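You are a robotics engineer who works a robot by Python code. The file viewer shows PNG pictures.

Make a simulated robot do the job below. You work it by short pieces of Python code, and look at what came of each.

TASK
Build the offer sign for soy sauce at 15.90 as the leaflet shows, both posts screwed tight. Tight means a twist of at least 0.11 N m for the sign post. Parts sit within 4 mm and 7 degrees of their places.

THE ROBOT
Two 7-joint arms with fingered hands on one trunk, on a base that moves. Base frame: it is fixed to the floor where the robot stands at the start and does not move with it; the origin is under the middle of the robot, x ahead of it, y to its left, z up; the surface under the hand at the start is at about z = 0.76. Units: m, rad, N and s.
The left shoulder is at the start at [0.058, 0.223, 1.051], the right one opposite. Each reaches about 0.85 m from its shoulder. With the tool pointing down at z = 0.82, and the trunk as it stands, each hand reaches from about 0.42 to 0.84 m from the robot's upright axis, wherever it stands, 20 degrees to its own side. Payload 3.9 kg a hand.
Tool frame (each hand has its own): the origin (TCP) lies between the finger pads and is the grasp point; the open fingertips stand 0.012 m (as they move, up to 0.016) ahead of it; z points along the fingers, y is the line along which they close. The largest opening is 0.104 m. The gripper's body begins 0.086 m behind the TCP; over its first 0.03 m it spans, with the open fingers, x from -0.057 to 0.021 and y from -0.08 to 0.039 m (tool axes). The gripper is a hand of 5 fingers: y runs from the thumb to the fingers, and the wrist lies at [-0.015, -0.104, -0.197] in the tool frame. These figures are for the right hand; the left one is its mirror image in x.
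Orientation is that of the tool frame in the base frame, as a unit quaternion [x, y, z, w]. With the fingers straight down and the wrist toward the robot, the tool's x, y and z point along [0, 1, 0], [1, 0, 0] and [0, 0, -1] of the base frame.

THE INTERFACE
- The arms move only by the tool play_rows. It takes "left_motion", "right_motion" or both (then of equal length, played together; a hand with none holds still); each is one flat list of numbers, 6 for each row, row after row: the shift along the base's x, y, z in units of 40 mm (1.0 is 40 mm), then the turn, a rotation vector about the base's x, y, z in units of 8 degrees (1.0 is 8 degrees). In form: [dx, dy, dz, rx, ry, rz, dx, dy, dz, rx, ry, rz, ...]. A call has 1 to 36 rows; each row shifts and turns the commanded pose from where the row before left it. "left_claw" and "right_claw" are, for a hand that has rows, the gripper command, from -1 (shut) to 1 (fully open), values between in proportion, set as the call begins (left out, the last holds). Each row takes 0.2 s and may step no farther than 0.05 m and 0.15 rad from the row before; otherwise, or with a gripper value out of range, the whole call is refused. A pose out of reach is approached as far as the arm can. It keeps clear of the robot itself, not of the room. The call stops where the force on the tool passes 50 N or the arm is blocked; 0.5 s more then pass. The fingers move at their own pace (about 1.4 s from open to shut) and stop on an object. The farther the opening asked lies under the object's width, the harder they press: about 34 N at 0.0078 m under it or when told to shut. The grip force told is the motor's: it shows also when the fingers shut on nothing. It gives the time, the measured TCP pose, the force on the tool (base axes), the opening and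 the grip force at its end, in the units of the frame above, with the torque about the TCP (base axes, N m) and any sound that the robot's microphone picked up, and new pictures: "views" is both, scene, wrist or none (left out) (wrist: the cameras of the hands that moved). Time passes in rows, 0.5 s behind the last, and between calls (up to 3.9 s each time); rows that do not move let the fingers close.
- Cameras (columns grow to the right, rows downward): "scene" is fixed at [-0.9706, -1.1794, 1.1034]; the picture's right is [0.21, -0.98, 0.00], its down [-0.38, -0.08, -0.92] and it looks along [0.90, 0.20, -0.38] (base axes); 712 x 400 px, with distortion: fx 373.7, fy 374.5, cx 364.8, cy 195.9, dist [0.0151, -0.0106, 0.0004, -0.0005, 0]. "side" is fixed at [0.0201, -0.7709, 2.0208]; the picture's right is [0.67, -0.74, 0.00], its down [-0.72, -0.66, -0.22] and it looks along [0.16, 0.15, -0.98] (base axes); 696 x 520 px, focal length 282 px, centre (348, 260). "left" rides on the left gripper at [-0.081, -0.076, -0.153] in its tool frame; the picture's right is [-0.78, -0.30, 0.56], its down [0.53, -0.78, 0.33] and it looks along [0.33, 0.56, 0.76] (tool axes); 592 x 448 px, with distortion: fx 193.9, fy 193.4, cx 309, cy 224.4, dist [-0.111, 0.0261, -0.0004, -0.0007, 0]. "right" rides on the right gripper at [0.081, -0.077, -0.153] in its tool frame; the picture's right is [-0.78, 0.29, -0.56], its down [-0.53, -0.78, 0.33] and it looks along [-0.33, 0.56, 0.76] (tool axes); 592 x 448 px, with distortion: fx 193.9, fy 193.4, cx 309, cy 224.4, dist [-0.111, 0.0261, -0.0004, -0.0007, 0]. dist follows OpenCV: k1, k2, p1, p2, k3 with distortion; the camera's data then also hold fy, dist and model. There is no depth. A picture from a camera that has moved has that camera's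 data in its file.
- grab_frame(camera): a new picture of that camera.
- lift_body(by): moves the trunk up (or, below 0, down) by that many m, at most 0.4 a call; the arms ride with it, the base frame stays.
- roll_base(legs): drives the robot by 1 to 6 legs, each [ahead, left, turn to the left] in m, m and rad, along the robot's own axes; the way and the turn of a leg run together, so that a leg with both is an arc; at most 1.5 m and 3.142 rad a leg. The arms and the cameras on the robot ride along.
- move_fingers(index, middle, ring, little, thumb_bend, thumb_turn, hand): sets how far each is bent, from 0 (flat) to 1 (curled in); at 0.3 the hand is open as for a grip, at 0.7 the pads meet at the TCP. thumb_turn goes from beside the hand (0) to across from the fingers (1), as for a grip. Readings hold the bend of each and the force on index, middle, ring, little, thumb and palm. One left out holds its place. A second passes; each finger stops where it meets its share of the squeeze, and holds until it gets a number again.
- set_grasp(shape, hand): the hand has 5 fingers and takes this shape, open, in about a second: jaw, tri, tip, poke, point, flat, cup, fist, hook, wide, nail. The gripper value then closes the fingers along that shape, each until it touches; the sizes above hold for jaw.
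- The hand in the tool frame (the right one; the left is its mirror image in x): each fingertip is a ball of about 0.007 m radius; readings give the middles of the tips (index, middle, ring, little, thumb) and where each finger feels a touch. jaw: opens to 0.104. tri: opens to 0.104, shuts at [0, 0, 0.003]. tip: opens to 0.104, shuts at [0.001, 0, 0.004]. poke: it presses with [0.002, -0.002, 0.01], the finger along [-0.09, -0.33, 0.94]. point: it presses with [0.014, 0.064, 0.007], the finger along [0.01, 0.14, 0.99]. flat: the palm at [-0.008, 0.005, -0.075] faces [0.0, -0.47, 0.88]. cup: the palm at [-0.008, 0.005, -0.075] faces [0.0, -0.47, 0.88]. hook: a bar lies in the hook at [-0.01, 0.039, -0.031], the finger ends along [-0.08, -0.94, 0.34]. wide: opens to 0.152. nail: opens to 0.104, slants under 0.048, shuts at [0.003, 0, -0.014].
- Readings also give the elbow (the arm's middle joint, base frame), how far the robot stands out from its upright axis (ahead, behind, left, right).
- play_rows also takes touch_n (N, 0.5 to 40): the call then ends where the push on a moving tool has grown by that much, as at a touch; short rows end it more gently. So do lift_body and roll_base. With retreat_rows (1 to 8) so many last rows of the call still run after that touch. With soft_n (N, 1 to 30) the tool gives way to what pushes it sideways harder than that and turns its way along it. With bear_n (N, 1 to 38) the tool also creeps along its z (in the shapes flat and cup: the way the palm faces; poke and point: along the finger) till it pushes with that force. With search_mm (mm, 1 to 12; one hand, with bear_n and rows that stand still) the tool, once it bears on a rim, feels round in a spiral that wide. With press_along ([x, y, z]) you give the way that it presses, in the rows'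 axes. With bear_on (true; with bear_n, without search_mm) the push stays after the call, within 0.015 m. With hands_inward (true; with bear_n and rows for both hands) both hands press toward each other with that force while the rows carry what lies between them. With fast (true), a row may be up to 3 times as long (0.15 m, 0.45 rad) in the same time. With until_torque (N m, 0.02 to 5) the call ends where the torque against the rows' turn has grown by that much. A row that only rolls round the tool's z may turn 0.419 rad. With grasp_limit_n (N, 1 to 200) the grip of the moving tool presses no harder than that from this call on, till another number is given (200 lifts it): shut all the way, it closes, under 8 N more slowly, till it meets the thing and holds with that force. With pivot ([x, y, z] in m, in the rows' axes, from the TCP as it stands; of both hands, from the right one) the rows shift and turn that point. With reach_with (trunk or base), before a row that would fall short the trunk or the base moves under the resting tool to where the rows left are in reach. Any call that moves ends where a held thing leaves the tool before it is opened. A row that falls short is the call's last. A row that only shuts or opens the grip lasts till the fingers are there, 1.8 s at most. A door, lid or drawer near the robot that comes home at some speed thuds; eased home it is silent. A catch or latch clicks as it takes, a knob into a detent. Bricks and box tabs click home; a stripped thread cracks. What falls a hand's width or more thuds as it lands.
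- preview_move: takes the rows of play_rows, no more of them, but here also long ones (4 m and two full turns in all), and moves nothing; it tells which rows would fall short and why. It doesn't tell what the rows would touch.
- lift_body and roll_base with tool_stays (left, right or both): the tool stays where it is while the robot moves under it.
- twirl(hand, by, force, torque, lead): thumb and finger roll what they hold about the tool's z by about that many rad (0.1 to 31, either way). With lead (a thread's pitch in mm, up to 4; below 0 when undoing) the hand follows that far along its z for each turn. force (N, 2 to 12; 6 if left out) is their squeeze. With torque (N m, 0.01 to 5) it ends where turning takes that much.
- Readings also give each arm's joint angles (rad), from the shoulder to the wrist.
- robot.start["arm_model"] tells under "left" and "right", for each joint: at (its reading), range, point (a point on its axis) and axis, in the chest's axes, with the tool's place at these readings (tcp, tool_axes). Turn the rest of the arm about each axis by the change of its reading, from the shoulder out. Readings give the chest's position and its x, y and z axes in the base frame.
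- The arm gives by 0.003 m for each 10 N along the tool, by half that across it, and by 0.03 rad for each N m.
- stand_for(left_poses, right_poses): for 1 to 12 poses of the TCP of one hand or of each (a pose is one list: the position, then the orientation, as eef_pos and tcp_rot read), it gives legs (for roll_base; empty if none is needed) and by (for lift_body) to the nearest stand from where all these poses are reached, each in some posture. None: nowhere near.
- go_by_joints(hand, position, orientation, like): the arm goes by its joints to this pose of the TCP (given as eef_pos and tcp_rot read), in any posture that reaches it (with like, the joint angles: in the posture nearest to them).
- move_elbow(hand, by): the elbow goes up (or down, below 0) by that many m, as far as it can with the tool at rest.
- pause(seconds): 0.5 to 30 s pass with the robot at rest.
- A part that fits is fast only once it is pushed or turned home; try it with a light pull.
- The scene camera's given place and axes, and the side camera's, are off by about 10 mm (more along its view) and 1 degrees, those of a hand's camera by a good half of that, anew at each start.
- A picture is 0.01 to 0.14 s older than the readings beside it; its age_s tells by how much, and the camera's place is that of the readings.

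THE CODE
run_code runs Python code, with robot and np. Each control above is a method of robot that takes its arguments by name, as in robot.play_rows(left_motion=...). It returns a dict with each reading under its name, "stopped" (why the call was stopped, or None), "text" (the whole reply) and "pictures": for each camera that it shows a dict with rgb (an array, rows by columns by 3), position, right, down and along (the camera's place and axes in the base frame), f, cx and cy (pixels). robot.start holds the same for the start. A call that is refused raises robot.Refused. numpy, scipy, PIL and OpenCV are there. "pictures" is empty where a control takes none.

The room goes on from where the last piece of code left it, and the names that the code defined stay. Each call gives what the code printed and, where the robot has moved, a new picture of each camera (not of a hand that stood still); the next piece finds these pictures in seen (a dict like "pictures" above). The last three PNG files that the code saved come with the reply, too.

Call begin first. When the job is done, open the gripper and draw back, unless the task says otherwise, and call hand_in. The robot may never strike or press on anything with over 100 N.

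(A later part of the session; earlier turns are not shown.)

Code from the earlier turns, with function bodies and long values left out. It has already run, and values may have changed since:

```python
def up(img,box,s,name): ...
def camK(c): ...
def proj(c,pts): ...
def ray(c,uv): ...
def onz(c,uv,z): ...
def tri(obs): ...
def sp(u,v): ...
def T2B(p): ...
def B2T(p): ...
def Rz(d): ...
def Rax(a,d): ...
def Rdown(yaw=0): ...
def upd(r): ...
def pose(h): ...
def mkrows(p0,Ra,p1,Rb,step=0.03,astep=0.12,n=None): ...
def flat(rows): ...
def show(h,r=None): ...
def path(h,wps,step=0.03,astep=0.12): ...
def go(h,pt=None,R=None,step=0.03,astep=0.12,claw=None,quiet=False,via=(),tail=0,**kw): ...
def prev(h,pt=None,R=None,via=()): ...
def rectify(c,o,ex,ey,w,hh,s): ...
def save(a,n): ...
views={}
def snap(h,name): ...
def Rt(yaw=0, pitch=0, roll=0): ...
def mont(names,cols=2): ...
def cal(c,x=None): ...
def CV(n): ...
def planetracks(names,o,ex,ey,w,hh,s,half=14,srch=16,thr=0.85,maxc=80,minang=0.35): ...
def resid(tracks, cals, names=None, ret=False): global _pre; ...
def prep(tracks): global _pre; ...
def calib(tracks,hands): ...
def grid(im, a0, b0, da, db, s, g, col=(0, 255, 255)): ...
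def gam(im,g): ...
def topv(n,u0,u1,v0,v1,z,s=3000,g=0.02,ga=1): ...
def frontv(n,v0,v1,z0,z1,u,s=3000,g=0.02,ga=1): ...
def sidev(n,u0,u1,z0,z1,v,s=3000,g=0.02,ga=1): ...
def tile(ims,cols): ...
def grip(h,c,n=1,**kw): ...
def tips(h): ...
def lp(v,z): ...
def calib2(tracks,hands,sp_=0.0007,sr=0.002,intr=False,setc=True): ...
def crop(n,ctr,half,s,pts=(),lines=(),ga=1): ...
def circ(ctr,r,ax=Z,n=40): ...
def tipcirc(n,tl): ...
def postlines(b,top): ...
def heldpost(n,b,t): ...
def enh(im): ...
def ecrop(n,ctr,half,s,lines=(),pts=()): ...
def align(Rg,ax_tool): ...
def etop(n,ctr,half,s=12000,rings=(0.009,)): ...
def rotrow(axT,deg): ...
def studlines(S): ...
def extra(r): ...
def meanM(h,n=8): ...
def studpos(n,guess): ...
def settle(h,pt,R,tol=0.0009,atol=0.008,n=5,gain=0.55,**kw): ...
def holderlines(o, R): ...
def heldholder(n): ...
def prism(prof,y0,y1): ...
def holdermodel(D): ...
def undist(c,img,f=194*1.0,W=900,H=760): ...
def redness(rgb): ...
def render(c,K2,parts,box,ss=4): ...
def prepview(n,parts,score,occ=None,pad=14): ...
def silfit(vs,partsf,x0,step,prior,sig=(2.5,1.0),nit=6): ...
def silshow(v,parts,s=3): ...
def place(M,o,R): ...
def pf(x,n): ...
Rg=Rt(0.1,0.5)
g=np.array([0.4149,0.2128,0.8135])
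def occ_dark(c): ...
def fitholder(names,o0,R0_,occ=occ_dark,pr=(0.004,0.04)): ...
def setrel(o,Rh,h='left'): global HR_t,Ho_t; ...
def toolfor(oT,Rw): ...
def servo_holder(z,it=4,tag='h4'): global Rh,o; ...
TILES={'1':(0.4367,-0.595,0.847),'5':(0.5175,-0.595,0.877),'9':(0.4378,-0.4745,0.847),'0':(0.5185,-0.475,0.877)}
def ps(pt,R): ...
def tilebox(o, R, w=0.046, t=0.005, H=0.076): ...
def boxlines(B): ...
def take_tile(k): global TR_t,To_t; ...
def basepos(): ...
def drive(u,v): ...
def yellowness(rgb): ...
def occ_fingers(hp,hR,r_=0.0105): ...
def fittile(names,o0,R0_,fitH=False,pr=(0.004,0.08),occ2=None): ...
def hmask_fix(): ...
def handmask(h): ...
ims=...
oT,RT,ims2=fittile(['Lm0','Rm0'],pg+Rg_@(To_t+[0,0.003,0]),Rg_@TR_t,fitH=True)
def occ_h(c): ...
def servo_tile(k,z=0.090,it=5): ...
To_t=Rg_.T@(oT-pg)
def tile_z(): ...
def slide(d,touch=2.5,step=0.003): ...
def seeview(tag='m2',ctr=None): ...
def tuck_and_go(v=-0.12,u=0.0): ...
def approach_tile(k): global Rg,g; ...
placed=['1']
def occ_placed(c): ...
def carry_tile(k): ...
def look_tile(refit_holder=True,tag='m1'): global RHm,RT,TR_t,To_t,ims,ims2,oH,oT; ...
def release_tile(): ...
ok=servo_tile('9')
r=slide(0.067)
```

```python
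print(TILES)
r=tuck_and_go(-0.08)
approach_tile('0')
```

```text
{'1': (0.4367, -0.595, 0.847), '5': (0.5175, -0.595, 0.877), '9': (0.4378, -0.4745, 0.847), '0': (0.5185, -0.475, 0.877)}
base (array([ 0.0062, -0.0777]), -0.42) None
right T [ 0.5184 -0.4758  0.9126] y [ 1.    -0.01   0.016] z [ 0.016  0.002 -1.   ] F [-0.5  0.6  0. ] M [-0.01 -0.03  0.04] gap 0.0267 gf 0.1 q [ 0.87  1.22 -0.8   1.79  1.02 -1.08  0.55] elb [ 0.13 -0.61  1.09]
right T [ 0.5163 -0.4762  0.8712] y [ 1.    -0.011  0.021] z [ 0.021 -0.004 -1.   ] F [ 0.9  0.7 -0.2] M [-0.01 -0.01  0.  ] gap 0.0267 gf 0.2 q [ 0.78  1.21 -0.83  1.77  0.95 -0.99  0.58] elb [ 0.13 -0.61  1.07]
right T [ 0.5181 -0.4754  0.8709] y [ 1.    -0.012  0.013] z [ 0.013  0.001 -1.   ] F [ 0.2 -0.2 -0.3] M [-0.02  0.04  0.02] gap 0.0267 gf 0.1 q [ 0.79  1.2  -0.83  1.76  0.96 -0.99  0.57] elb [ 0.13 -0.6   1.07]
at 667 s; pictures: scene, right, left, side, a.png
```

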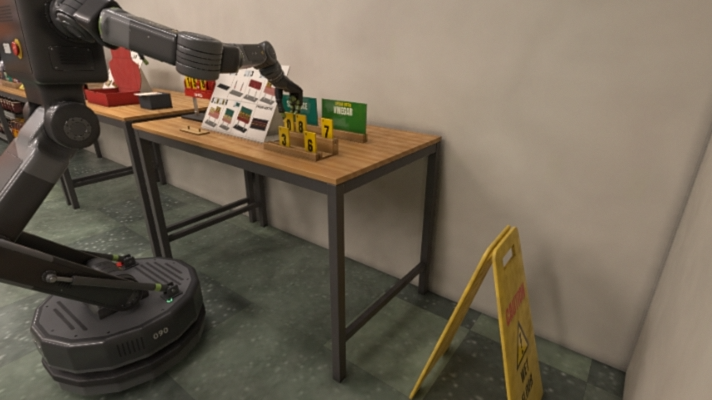

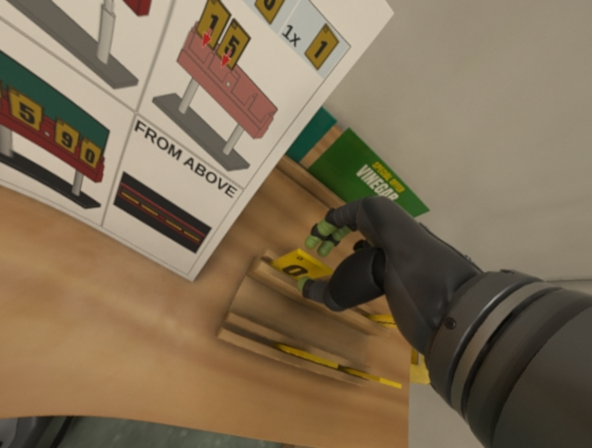

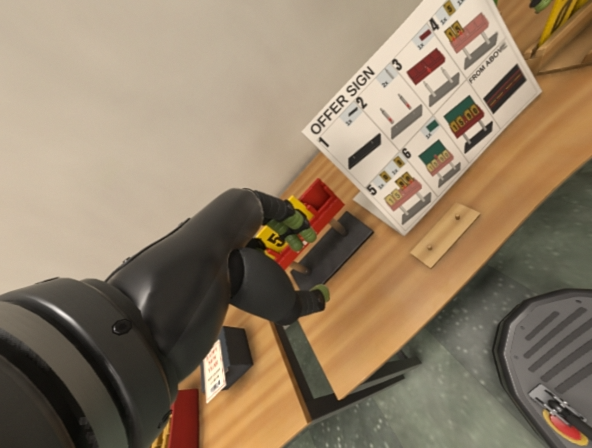

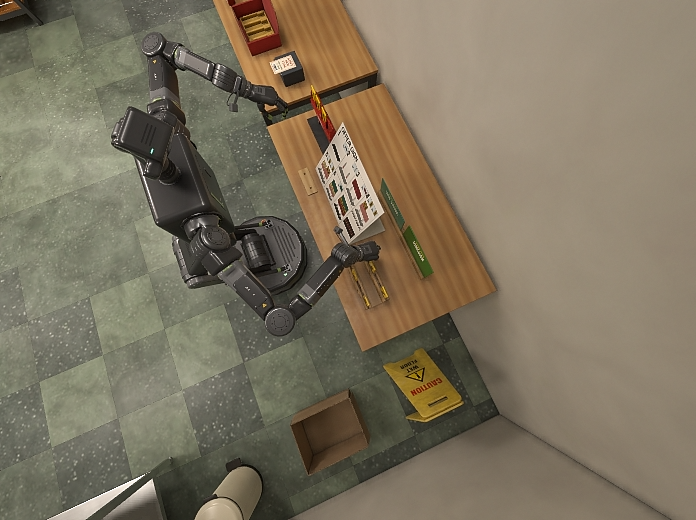

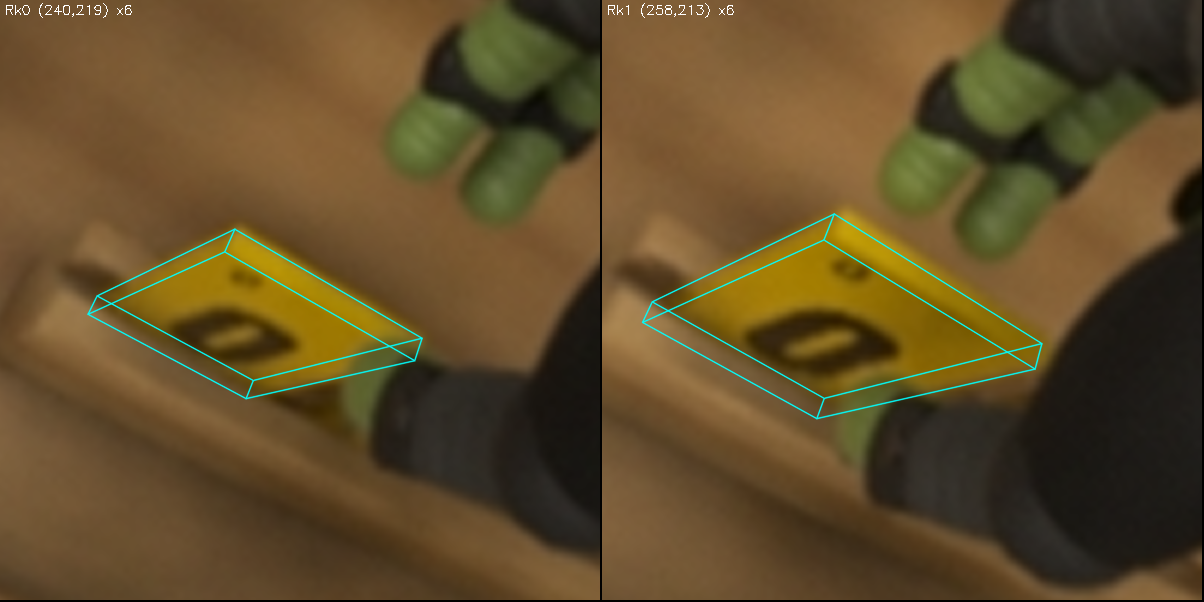

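```python
TILES['0']=(0.520,-0.4757,0.877)
settle('right',g+[0.0015,-0.0007,0],Rg)
take_tile('0')
```

```text
right T [ 0.5177 -0.4758  0.8712] y [ 1.    -0.012  0.021] z [ 0.021 -0.004 -1.   ] F [0.1 0.3 0.4] M [ 0.03 -0.01  0.  ] gap 0.0267 gf 0.0 q [ 0.79  1.2  -0.82  1.76  0.95 -0.99  0.57] elb [ 0.13 -0.61  1.07]
right tri gap 0.0001 gf 15.3 ff [7.6, 6.3, 0.0, 0.0, 13.9, 0.0] tips [[0.0074, 0.0062, 0.0054], [-0.0093, 0.0067, 0.0023], [-0.0242, -0.006, -0.065], [-0.0363, -0.0064, -0.0695], [-0.0001, -0.0084, 0.0029]]
[[0.0075, 0.001, 0.0031], [-0.009, 0.001, 0.0034], None, None, [-0.0005, -0.0047, 0.0025]] [0.01   0.0264 0.12  ]
[ 0.5187 -0.4748  0.8776] mean [-0.33  0.08 -0.06] None
[ 0.517 -0.475  0.885] mean [ 0.03 -0.65  0.34] None
[ 0.5192 -0.4754  0.8923] mean [-0.02 -0.06  0.16] None
[ 0.5184 -0.4761  0.8998] mean [ 0.53 -0.27 -0.25] None
right T [ 0.5189 -0.4759  0.9803] y [ 1.    -0.012  0.019] z [ 0.019 -0.003 -1.   ] F [-0.1 -0.  -0.9] M [-0.01 -0.04  0.01] gap 0.0001 gf 15.1 q [ 1.01  1.22 -0.76  1.81  1.11 -1.24  0.51] elb [ 0.14 -0.61  1.1 ]
right tri gap 0.0001 gf 15.1 ff [7.4, 6.6, 0.0, 0.0, 14.0, 0.0] tips [[0.008, 0.0048, 0.0048], [-0.0084, 0.0063, 0.0036], [-0.025, -0.0051, -0.0654], [-0.0369, -0.0052, -0.0714], [-0.0001, -0.0084, 0.0029]]
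[[0.0086, 0.0011, 0.0041], [-0.008, 0.0014, 0.0035], None, None, [-0.0003, -0.0041, 0.0033]]
at 678 s; pictures: scene, right, side, a.png
```

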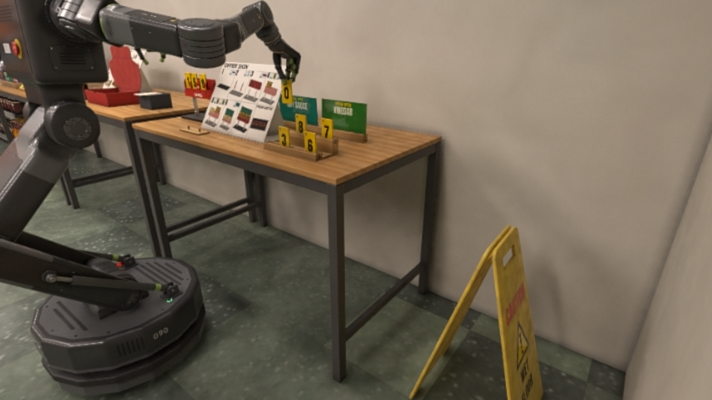

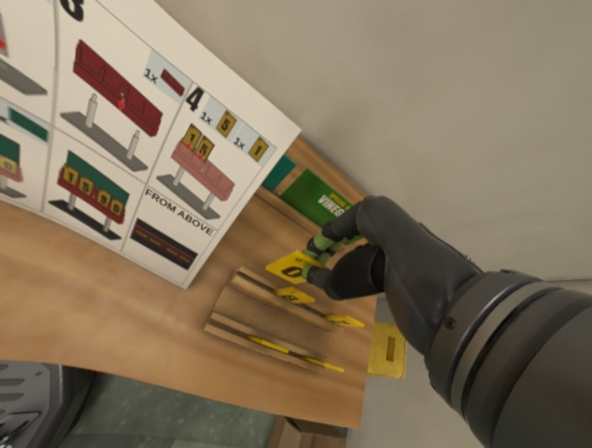

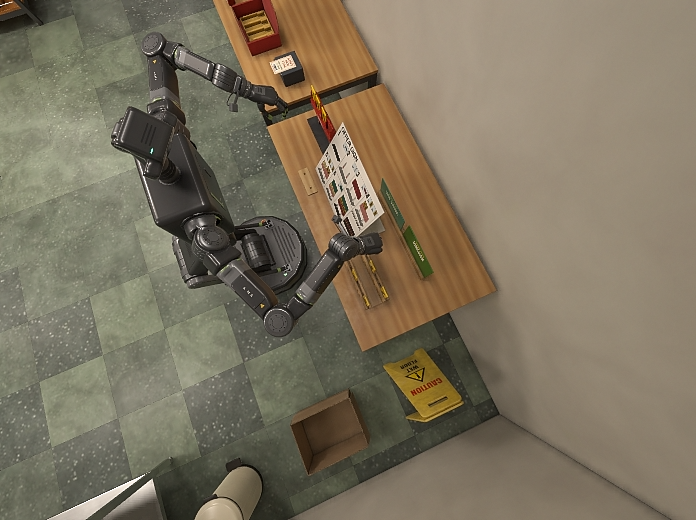

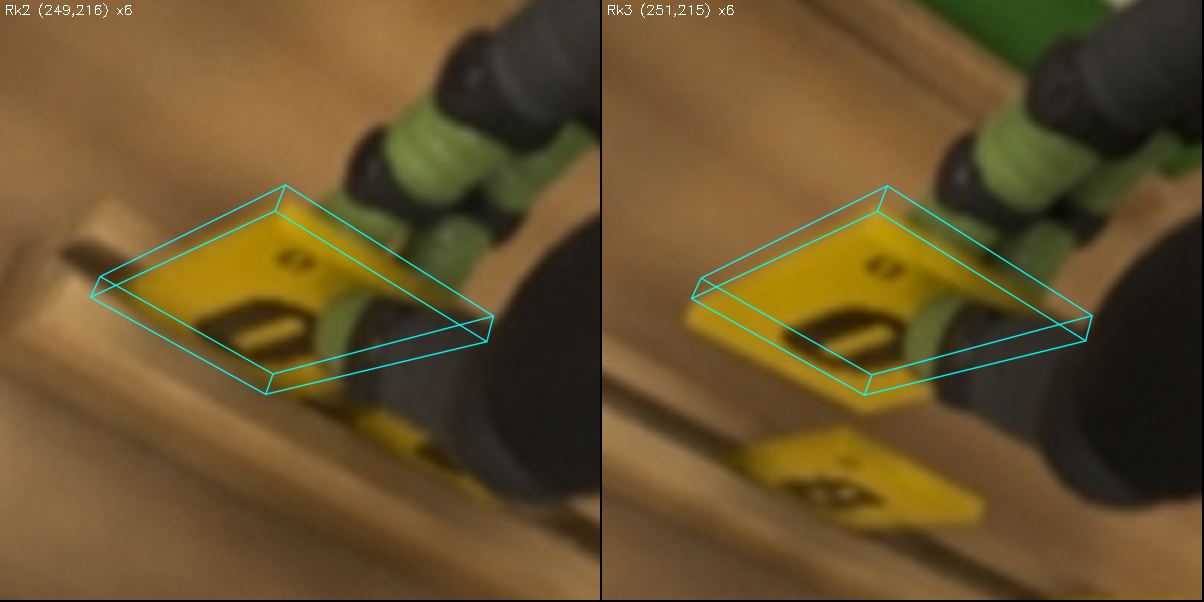

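```python
To_t=To_t+np.array([0,-0.003,0])
carry_tile('0');seeview()
```

```text
base (array([-0.0002,  0.3678]), -0.416) None
right T [0.5919 0.0974 1.0635] y [ 1.    -0.01   0.018] z [ 0.018 -0.005 -1.   ] F [ 0.1 -0.7  0. ] M [-0.01  0.03  0.01] gap 0.0001 gf 14.8 q [ 1.36  0.76 -0.86  1.58  0.95 -1.56  0.59] elb [ 0.27 -0.07  1.11]
right tri gap 0.0001 gf 14.8 ff [7.9, 6.0, 0.1, 0.0, 13.9, 0.1] tips [[0.0072, 0.0049, 0.0048], [-0.0086, 0.0065, 0.0032], [-0.0246, -0.0041, -0.0657], [-0.0369, -0.0052, -0.0714], [0.0002, -0.0093, 0.0031]]
holder [0.6019 0.1845 0.8661] rot(u,v,z) deg [-0.11  1.5  -0.37] holes [0.6023 0.2545 0.8659] [0.6014 0.1145 0.8662]
tile top [0.5919 0.0996 1.0705] rot [-0.6  3.1  6.5] bottom [0.5878 0.0985 0.9946] H 0.076
  bottom in holder frame [-0.0168 -0.0863  0.1279] rel rot [-0.6  1.6  6.8]
at 689 s; pictures: scene, right, left, side, b.png, a.png
```

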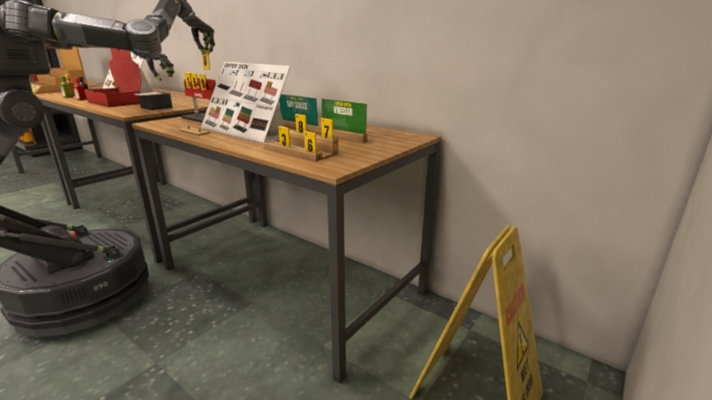

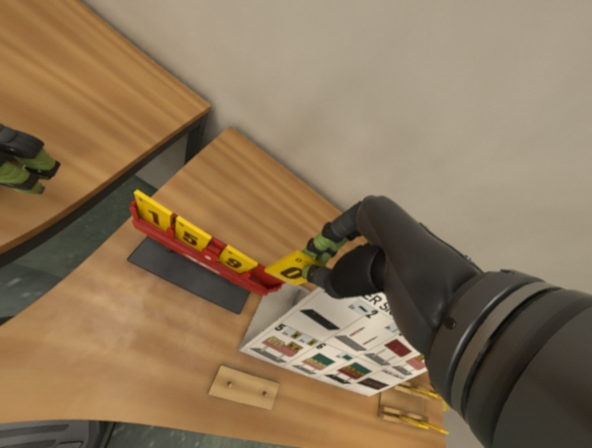

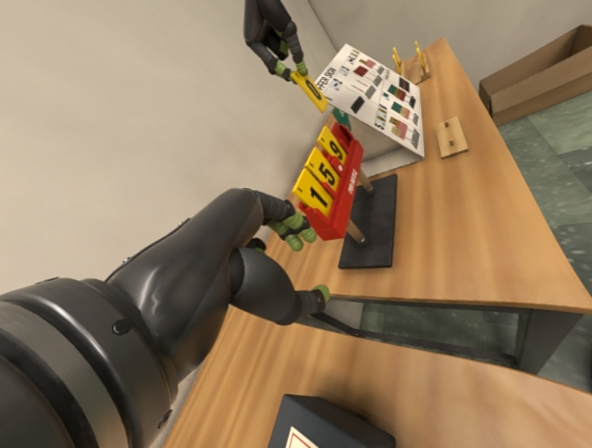

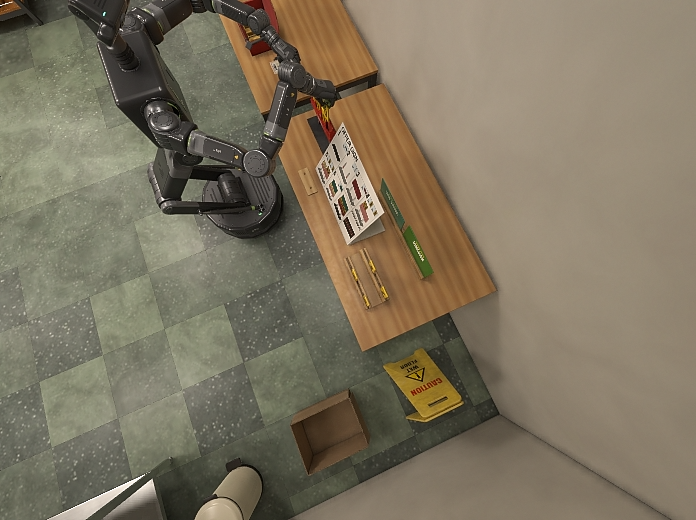

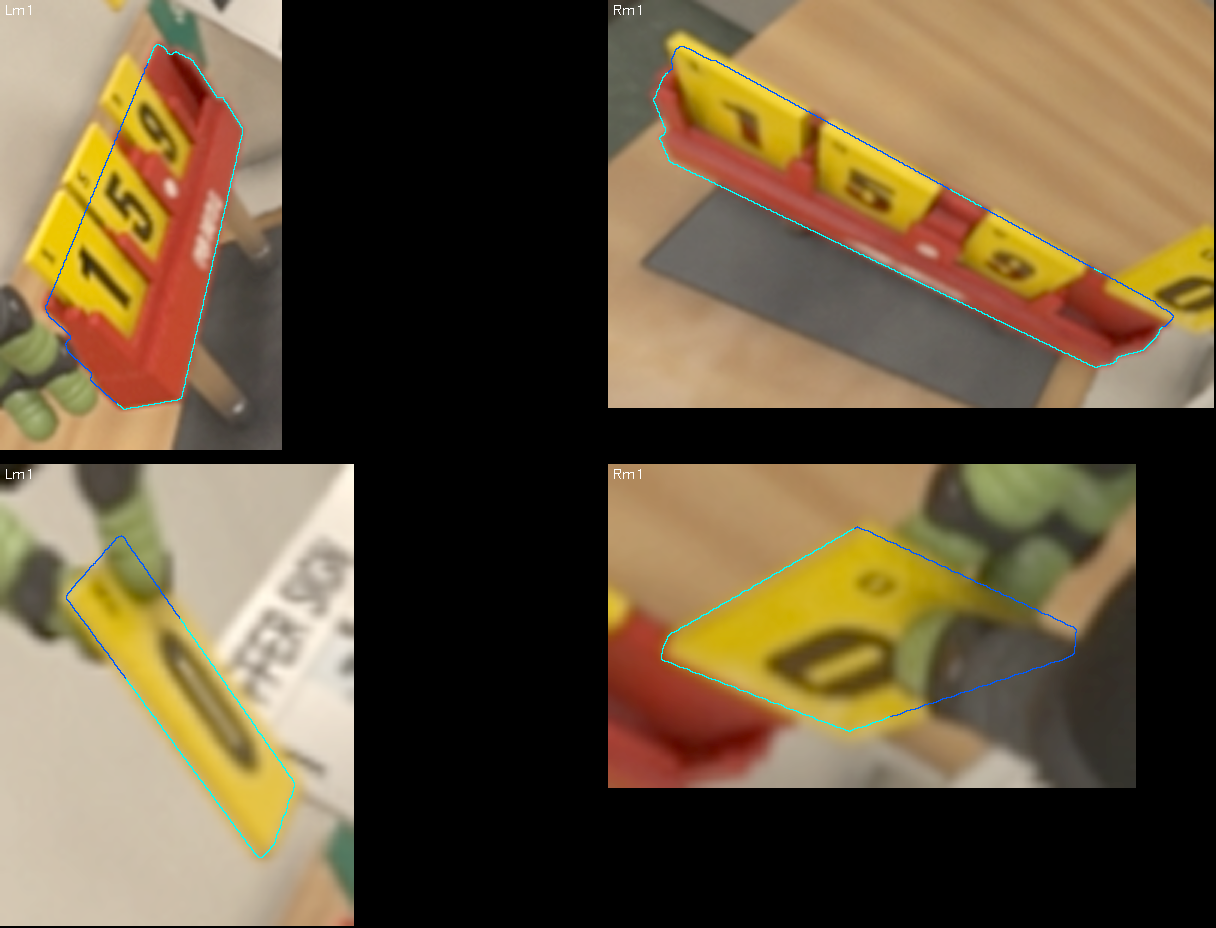

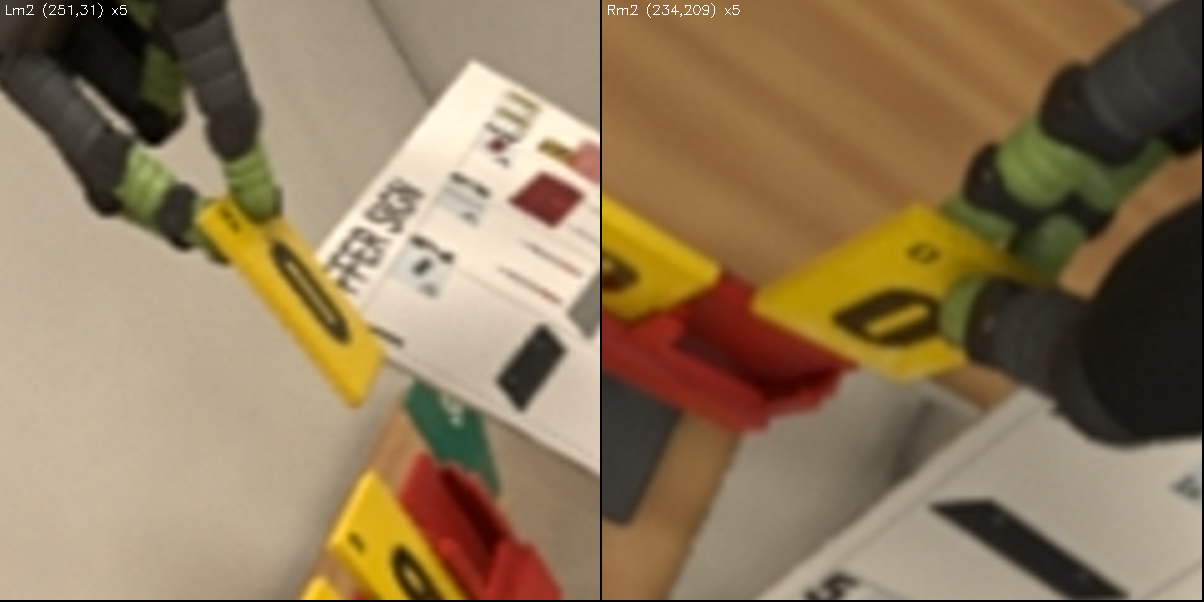

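```python
servo_tile('0',z=0.112,it=2)
ok=servo_tile('0');print(ok)
save(tile(ims+ims2,2),'b.png');seeview();show('right')
```

```text
holder [0.6008 0.1846 0.8664] rot(u,v,z) deg [-0.11  1.5  -0.37] holes [0.6012 0.2546 0.8663] [0.6003 0.1146 0.8666]
tile top [0.5985 0.0949 1.0543] rot [0.3 2.9 2.4] bottom [0.5947 0.0953 0.9784] H 0.076
  bottom in holder frame [-0.0085 -0.0896  0.1116] rel rot [0.4 1.4 2.7]
holder [0.6018 0.1843 0.866 ] rot(u,v,z) deg [-0.11  1.5  -0.37] holes [0.6022 0.2543 0.8659] [0.6013 0.1143 0.8662]
tile top [0.5986 0.0964 1.055 ] rot [-0.6  1.5  0.2] bottom [0.5966 0.0956 0.9791] H 0.076
  bottom in holder frame [-0.0076 -0.089   0.1127] rel rot [-0.5  0.   0.5]
holder [0.6019 0.1842 0.8657] rot(u,v,z) deg [-0.1   1.5  -0.38] holes [0.6023 0.2542 0.8656] [0.6014 0.1142 0.8659]
tile top [0.5958 0.0927 1.031 ] rot [ 0.3  1.  -1. ] bottom [0.5944 0.0931 0.9551] H 0.076
  bottom in holder frame [-0.0092 -0.0913  0.0889] rel rot [ 0.4 -0.5 -0.6]
holder [0.6017 0.1845 0.8659] rot(u,v,z) deg [-0.1   1.5  -0.37] holes [0.6022 0.2545 0.8658] [0.6013 0.1145 0.8661]
tile top [0.5974 0.0968 1.0316] rot [ 0.   1.4 -0.1] bottom [0.5956 0.0968 0.9556] H 0.076
  bottom in holder frame [-0.0079 -0.0879  0.0894] rel rot [ 0.1 -0.1  0.3]
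holder [0.6017 0.1835 0.8656] rot(u,v,z) deg [-0.1   1.5  -0.39] holes [0.6022 0.2535 0.8655] [0.6012 0.1135 0.8657]
tile top [0.5981 0.0938 1.0317] rot [ 0.5  1.9 -0.6] bottom [0.5956 0.0945 0.9557] H 0.076
  bottom in holder frame [-0.0079 -0.0892  0.0898] rel rot [ 0.6  0.4 -0.2]
aligned
True
right T [0.597  0.0933 1.0275] y [ 0.989 -0.135  0.056] z [ 0.056 -0.009 -0.998] F [-0.6  0.1 -0.2] M [-0.02  0.02  0.03] gap 0.0001 gf 15.3 q [ 1.28  0.77 -0.88  1.62  0.82 -1.52  0.74] elb [ 0.26 -0.07  1.09]
at 693 s; pictures: scene, right, side, b.png, a.png
```

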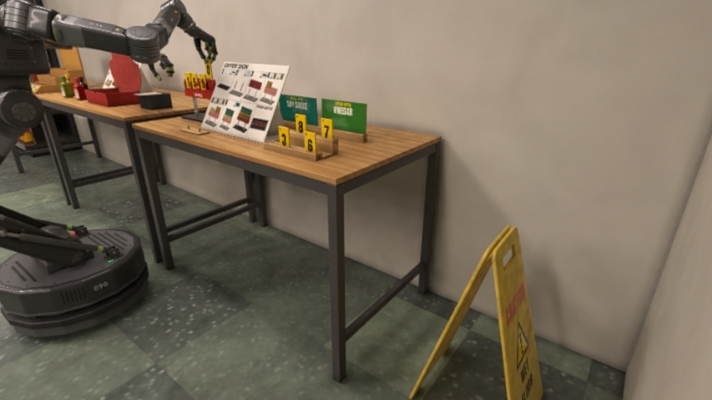

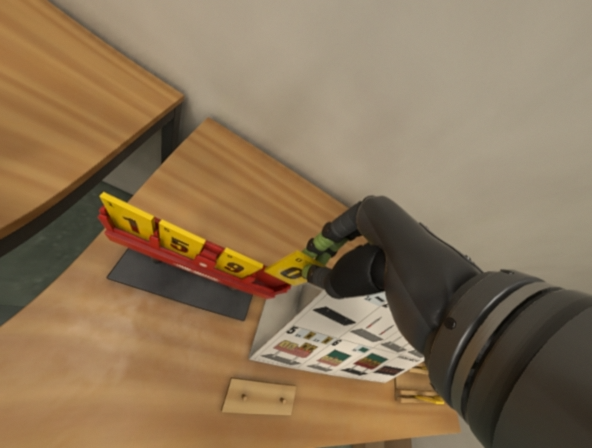

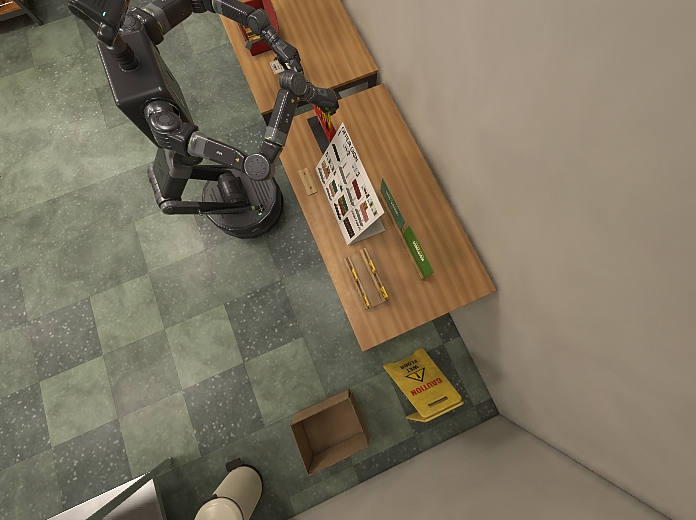

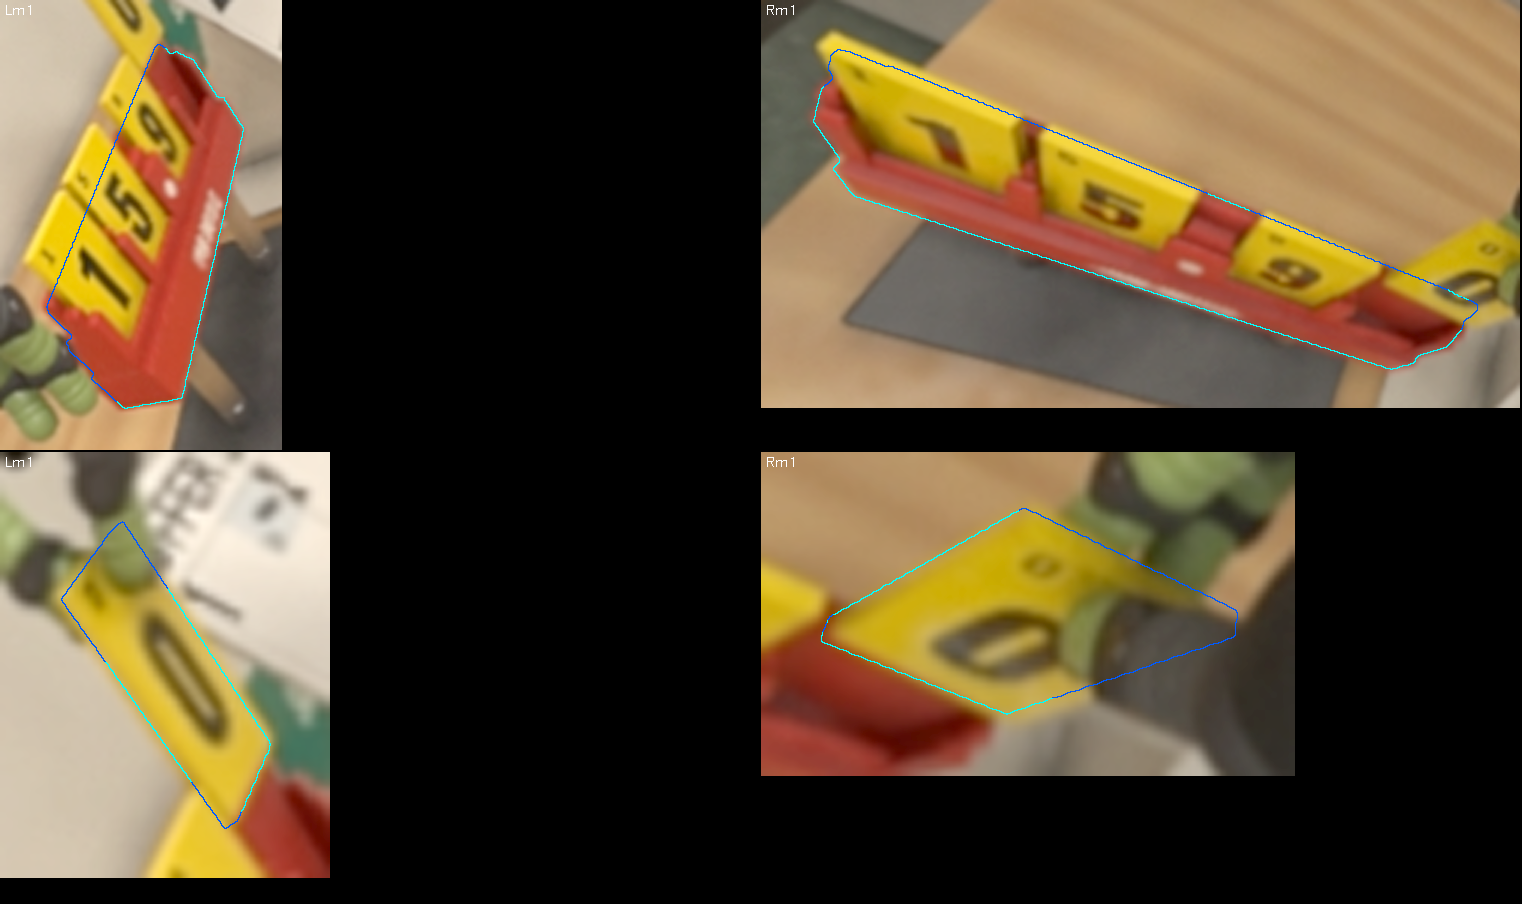

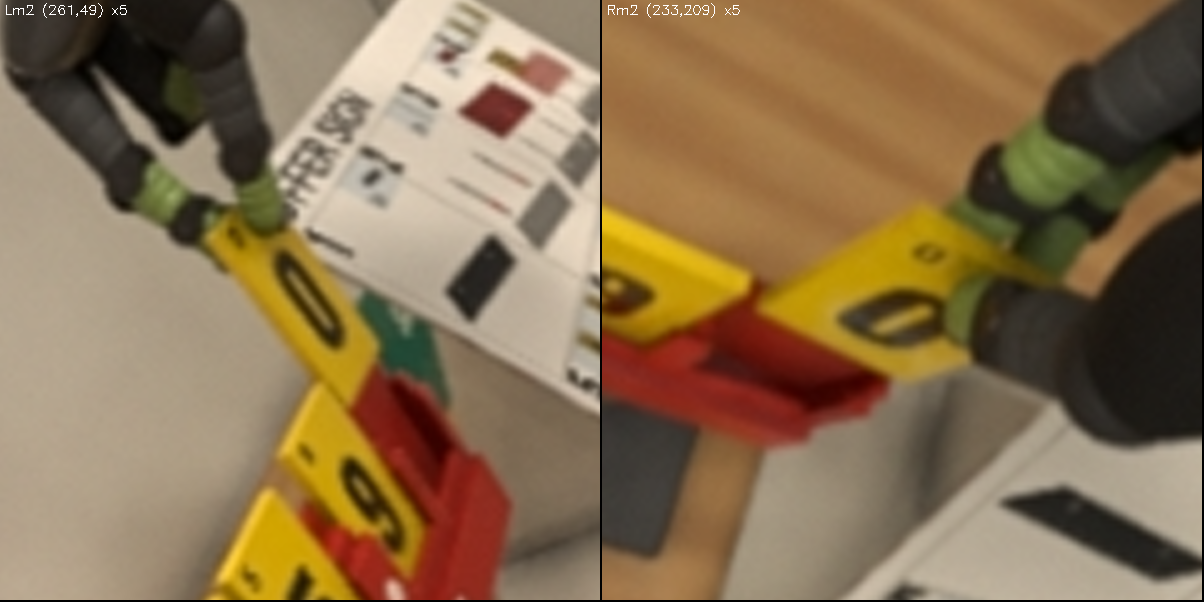

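```python
r=slide(0.067);print(r['stopped']);tips('right');seeview()
```

```text
right T [0.5949 0.0939 0.9667] y [ 0.99  -0.13   0.057] z [ 0.057 -0.007 -0.998] F [-0.6  1.8  0.6] M [0.01 0.02 0.03] gap 0.0001 gf 14.9 q [ 1.15  0.79 -0.89  1.65  0.75 -1.41  0.78] elb [ 0.24 -0.08  1.07]
  STOPPED: stopped in row 23 (right hand): the force on the tool changed by as much as was asked; the commanded pose now lies on the row's line, as far along as the tool got
  bottom [-0.0083 -0.0885  0.029 ]
stopped in row 23 (right hand): the force on the tool changed by as much as was asked; the commanded pose now lies on the row's line, as far along as the tool got
right tri gap 0.0001 gf 14.9 ff [7.8, 6.4, 0.1, 0.0, 14.2, 0.0] tips [[0.0072, 0.0049, 0.0048], [-0.0096, 0.0074, 0.0033], [-0.0246, -0.0041, -0.0657], [-0.0369, -0.0052, -0.0714], [-0.0008, -0.0089, 0.003]]
at 698 s; pictures: scene, right, side, a.png
```

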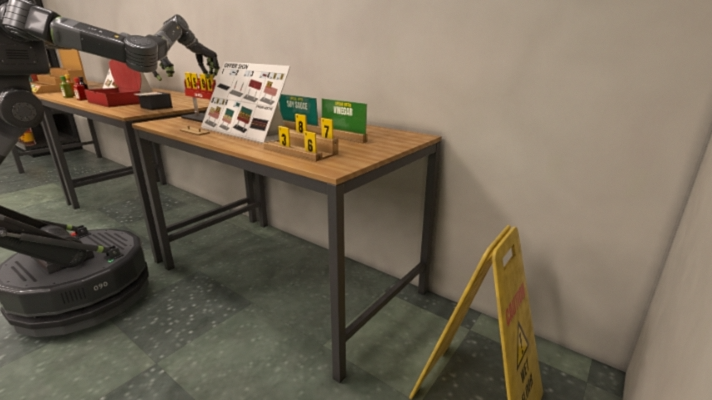

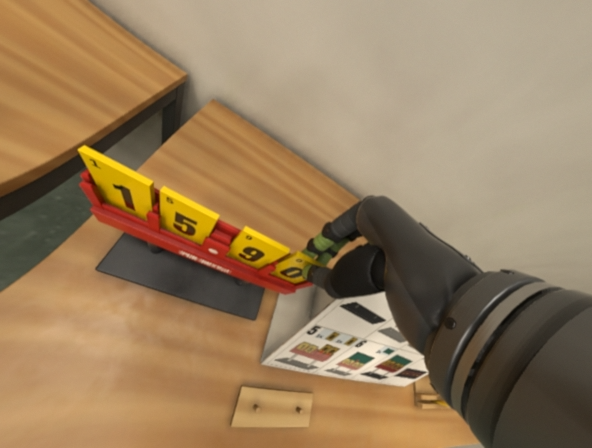

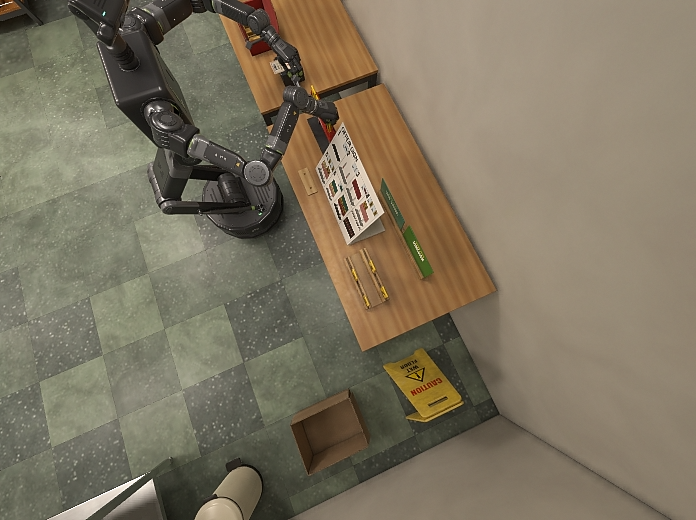

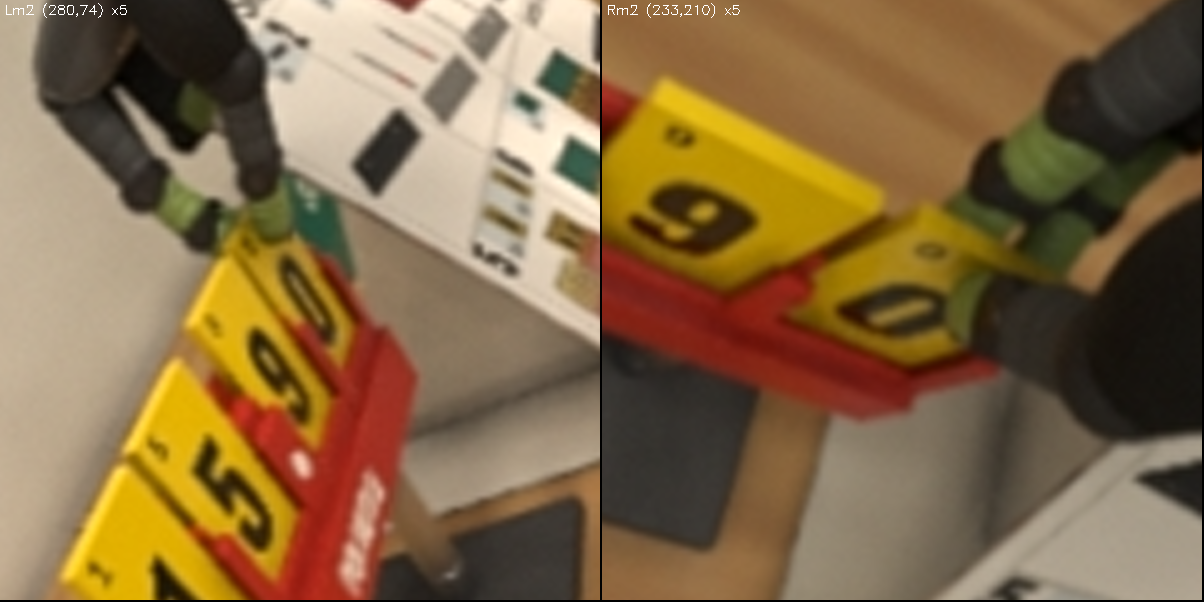

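```python
release_tile(); placed.append('0');print(placed)
print(list(views.keys()))
```

```text
right T [0.4611 0.0813 1.0391] y [ 0.991 -0.012  0.132] z [ 0.132  0.002 -0.991] F [0.2 0.4 0.4] M [0.01 0.01 0.  ] gap 0.0221 gf 0.1 q [ 1.07  1.16 -0.7   2.2   0.99 -1.49  0.86] elb [ 0.15 -0.15  1.1 ]
['1', '5', '9', '0']
['L1', 'R1', 'S1', 'C1', 'R2', 'L2', 'L3', 'L4', 'L5', 'L6', 'L7', 'L0', 'R0', 'Ltip0', 'Ltip1', 'Ltip2', 'Ltip3', 'R3', 'R4', 'R5', 'R6', 'R8', 'R7', 'Lt', 'La', 'Ra', 'La1', 'Ra1', 'La2', 'Ra2', 'La3', 'Ra3', 'La4', 'Ra4', 'La5', 'Ra5', 'La6', 'Ra6', 'La7', 'Ra7', 'La8', 'Ra8', 'La9', 'Ra9', 'Lb1', 'Lb2', 'Rb2', 'Lb3', 'Rb3', 'Lb4', 'Rb4', 'Lb5', 'Rb5', 'Lb6', 'Rb6', 'Lb7', 'Rb7', 'Lb8', 'Rb8', 'Lb9', 'Rb9', 'Lb10', 'Rb10', 'Rb11', 'Lb12', 'Rb12', 'Lc0', 'Rc0', 'Lc1', 'Rc1', 'Lc2', 'Rc2', 'Lc3', 'Rc3', 'Ld2', 'Rd2', 'Ld3', 'Rd3', 'Ld4', 'Rd4', 'Ld6', 'Rd6', 'Ld7', 'Rd7', 'Ld10', 'Rd10', 'Le0', 'Le1', 'Le2', 'Le3', 'Le4', 'Lf0', 'Lf1', 'Lf2', 'Rf2', 'Lf3', 'Lf4', 'Lf5', 'Lf6', 'Lg0', 'Lg1', 'Lg2', 'Lg3', 'Lh0', 'Lh1', 'Lh2', 'Rh2', 'Lh3', 'Rh3', 'Lh4', 'Rh4', 'Lh5', 'Rh5', 'Lh6', 'Rh6', 'Lh7', 'Rh7', 'Rh8', 'Li0', 'Li1', 'Li2', 'Li3', 'Li4', 'Rk0', 'Rk1', 'Rk2', 'Rk3', 'Lm0', 'Rm0', 'Lm1', 'Rm1', 'Lm2', 'Rm2', 'Rn', 'Ln']
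at 703 s; pictures: scene, right, side, c.png
```

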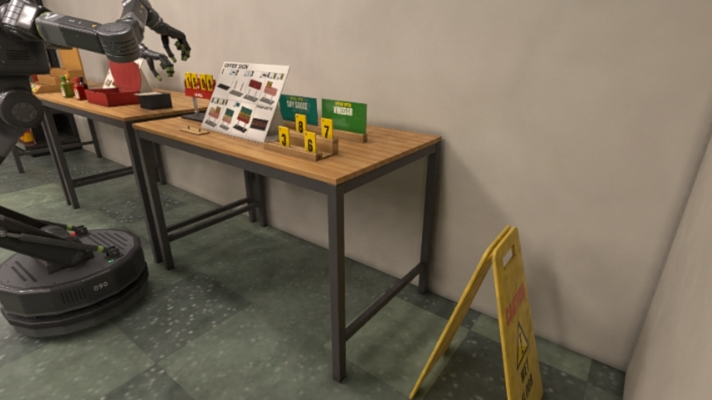

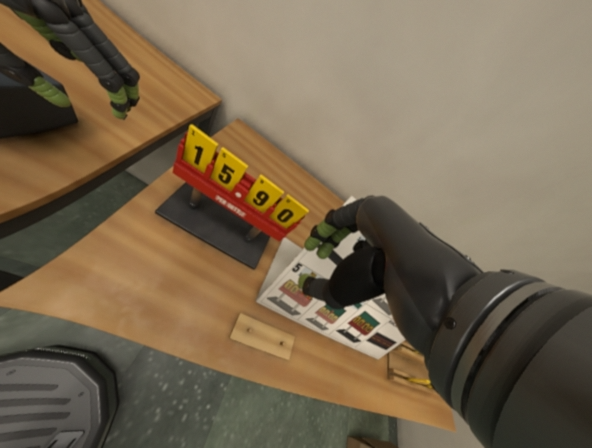

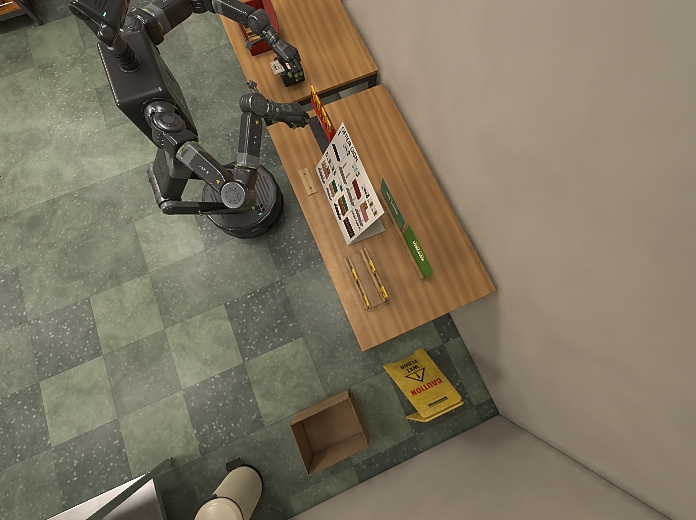

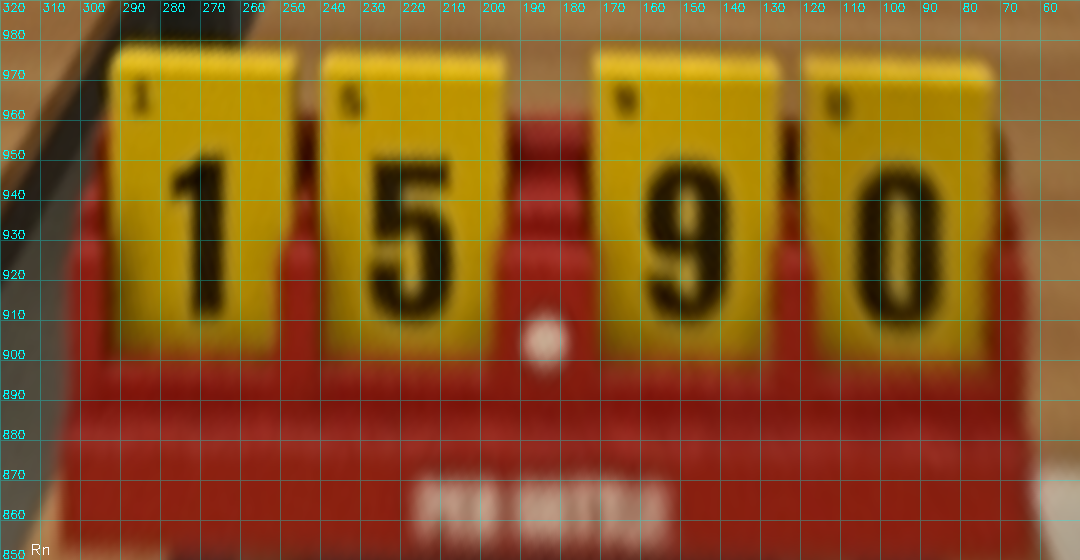

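```python
r=tuck_and_go(-0.05,0.02)
go('right',[0.55,-0.50,1.06],Rt(15,10));snap('right','Rc_a')
go('right',[0.68,-0.50,1.06],Rt(25,12));snap('right','Rc_b')
save(tile([views['Rc_a']['rgb'],views['Rc_b']['rgb']],2),'a.png')
print(robot.start['arm_model']['right'])
```

```text
base (array([ 0.015 , -0.0393]), -0.421) None
right T [ 0.5512 -0.4997  1.0587] y [0.952 0.251 0.177] z [ 0.17   0.047 -0.984] F [-0.  -0.4  0.4] M [-0.    0.03  0.02] gap 0.0221 gf 0.0 q [ 1.03  1.25 -0.57  1.53  1.44 -1.17 -0.11] elb [ 0.14 -0.57  1.12]
right T [ 0.6795 -0.4989  1.0608] y [0.887 0.415 0.204] z [ 0.185  0.086 -0.979] F [-0.6 -0.5  0. ] M [ 0.01 -0.03 -0.01] gap 0.0221 gf 0.0 q [ 1.44  0.76 -0.64  0.7   1.36 -1.28 -0.69] elb [ 0.28 -0.48  1.14]
{'at': [1.02224, 2.22076, -0.59847, 2.06874, 2.04727, -1.02695, 0.0932], 'range': [[-1.15192, 2.96706], [-0.40143, 2.56563], [-2.56563, 2.56563], [0.03491, 2.51327], [-2.86234, 2.86234], [-2.00713, 2.00713], [-3.00197, 3.00197]], 'point': [[0.0391, -0.151, 0.0009], [0.0391, -0.2205, 0.001], [-0.0117, -0.2987, 0.0322], [-0.114, -0.4878, 0.1144], [-0.0223, -0.4972, 0.15], [0.1754, -0.4806, 0.2042], [0.2154, -0.4807, 0.1664]], 'axis': [[-0.0004, -1.0, 0.0024], [-0.5209, -0.0018, -0.8536], [-0.5169, -0.7951, 0.3171], [-0.2677, 0.5021, 0.8224], [0.9613, 0.0809, 0.2635], [0.0643, -0.9954, 0.071], [0.7267, -0.002, -0.6869]], 'slides': [False, False, False, False, False, False, False], 'tcp': [0.3113, -0.4661, 0.0271], 'tool_axes': [[-0.0004, 1.0, -0.0034], [0.986, 0.001, 0.167], [0.167, -0.0033, -0.986]]}
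at 715 s; pictures: scene, right, left, side, a.png
```

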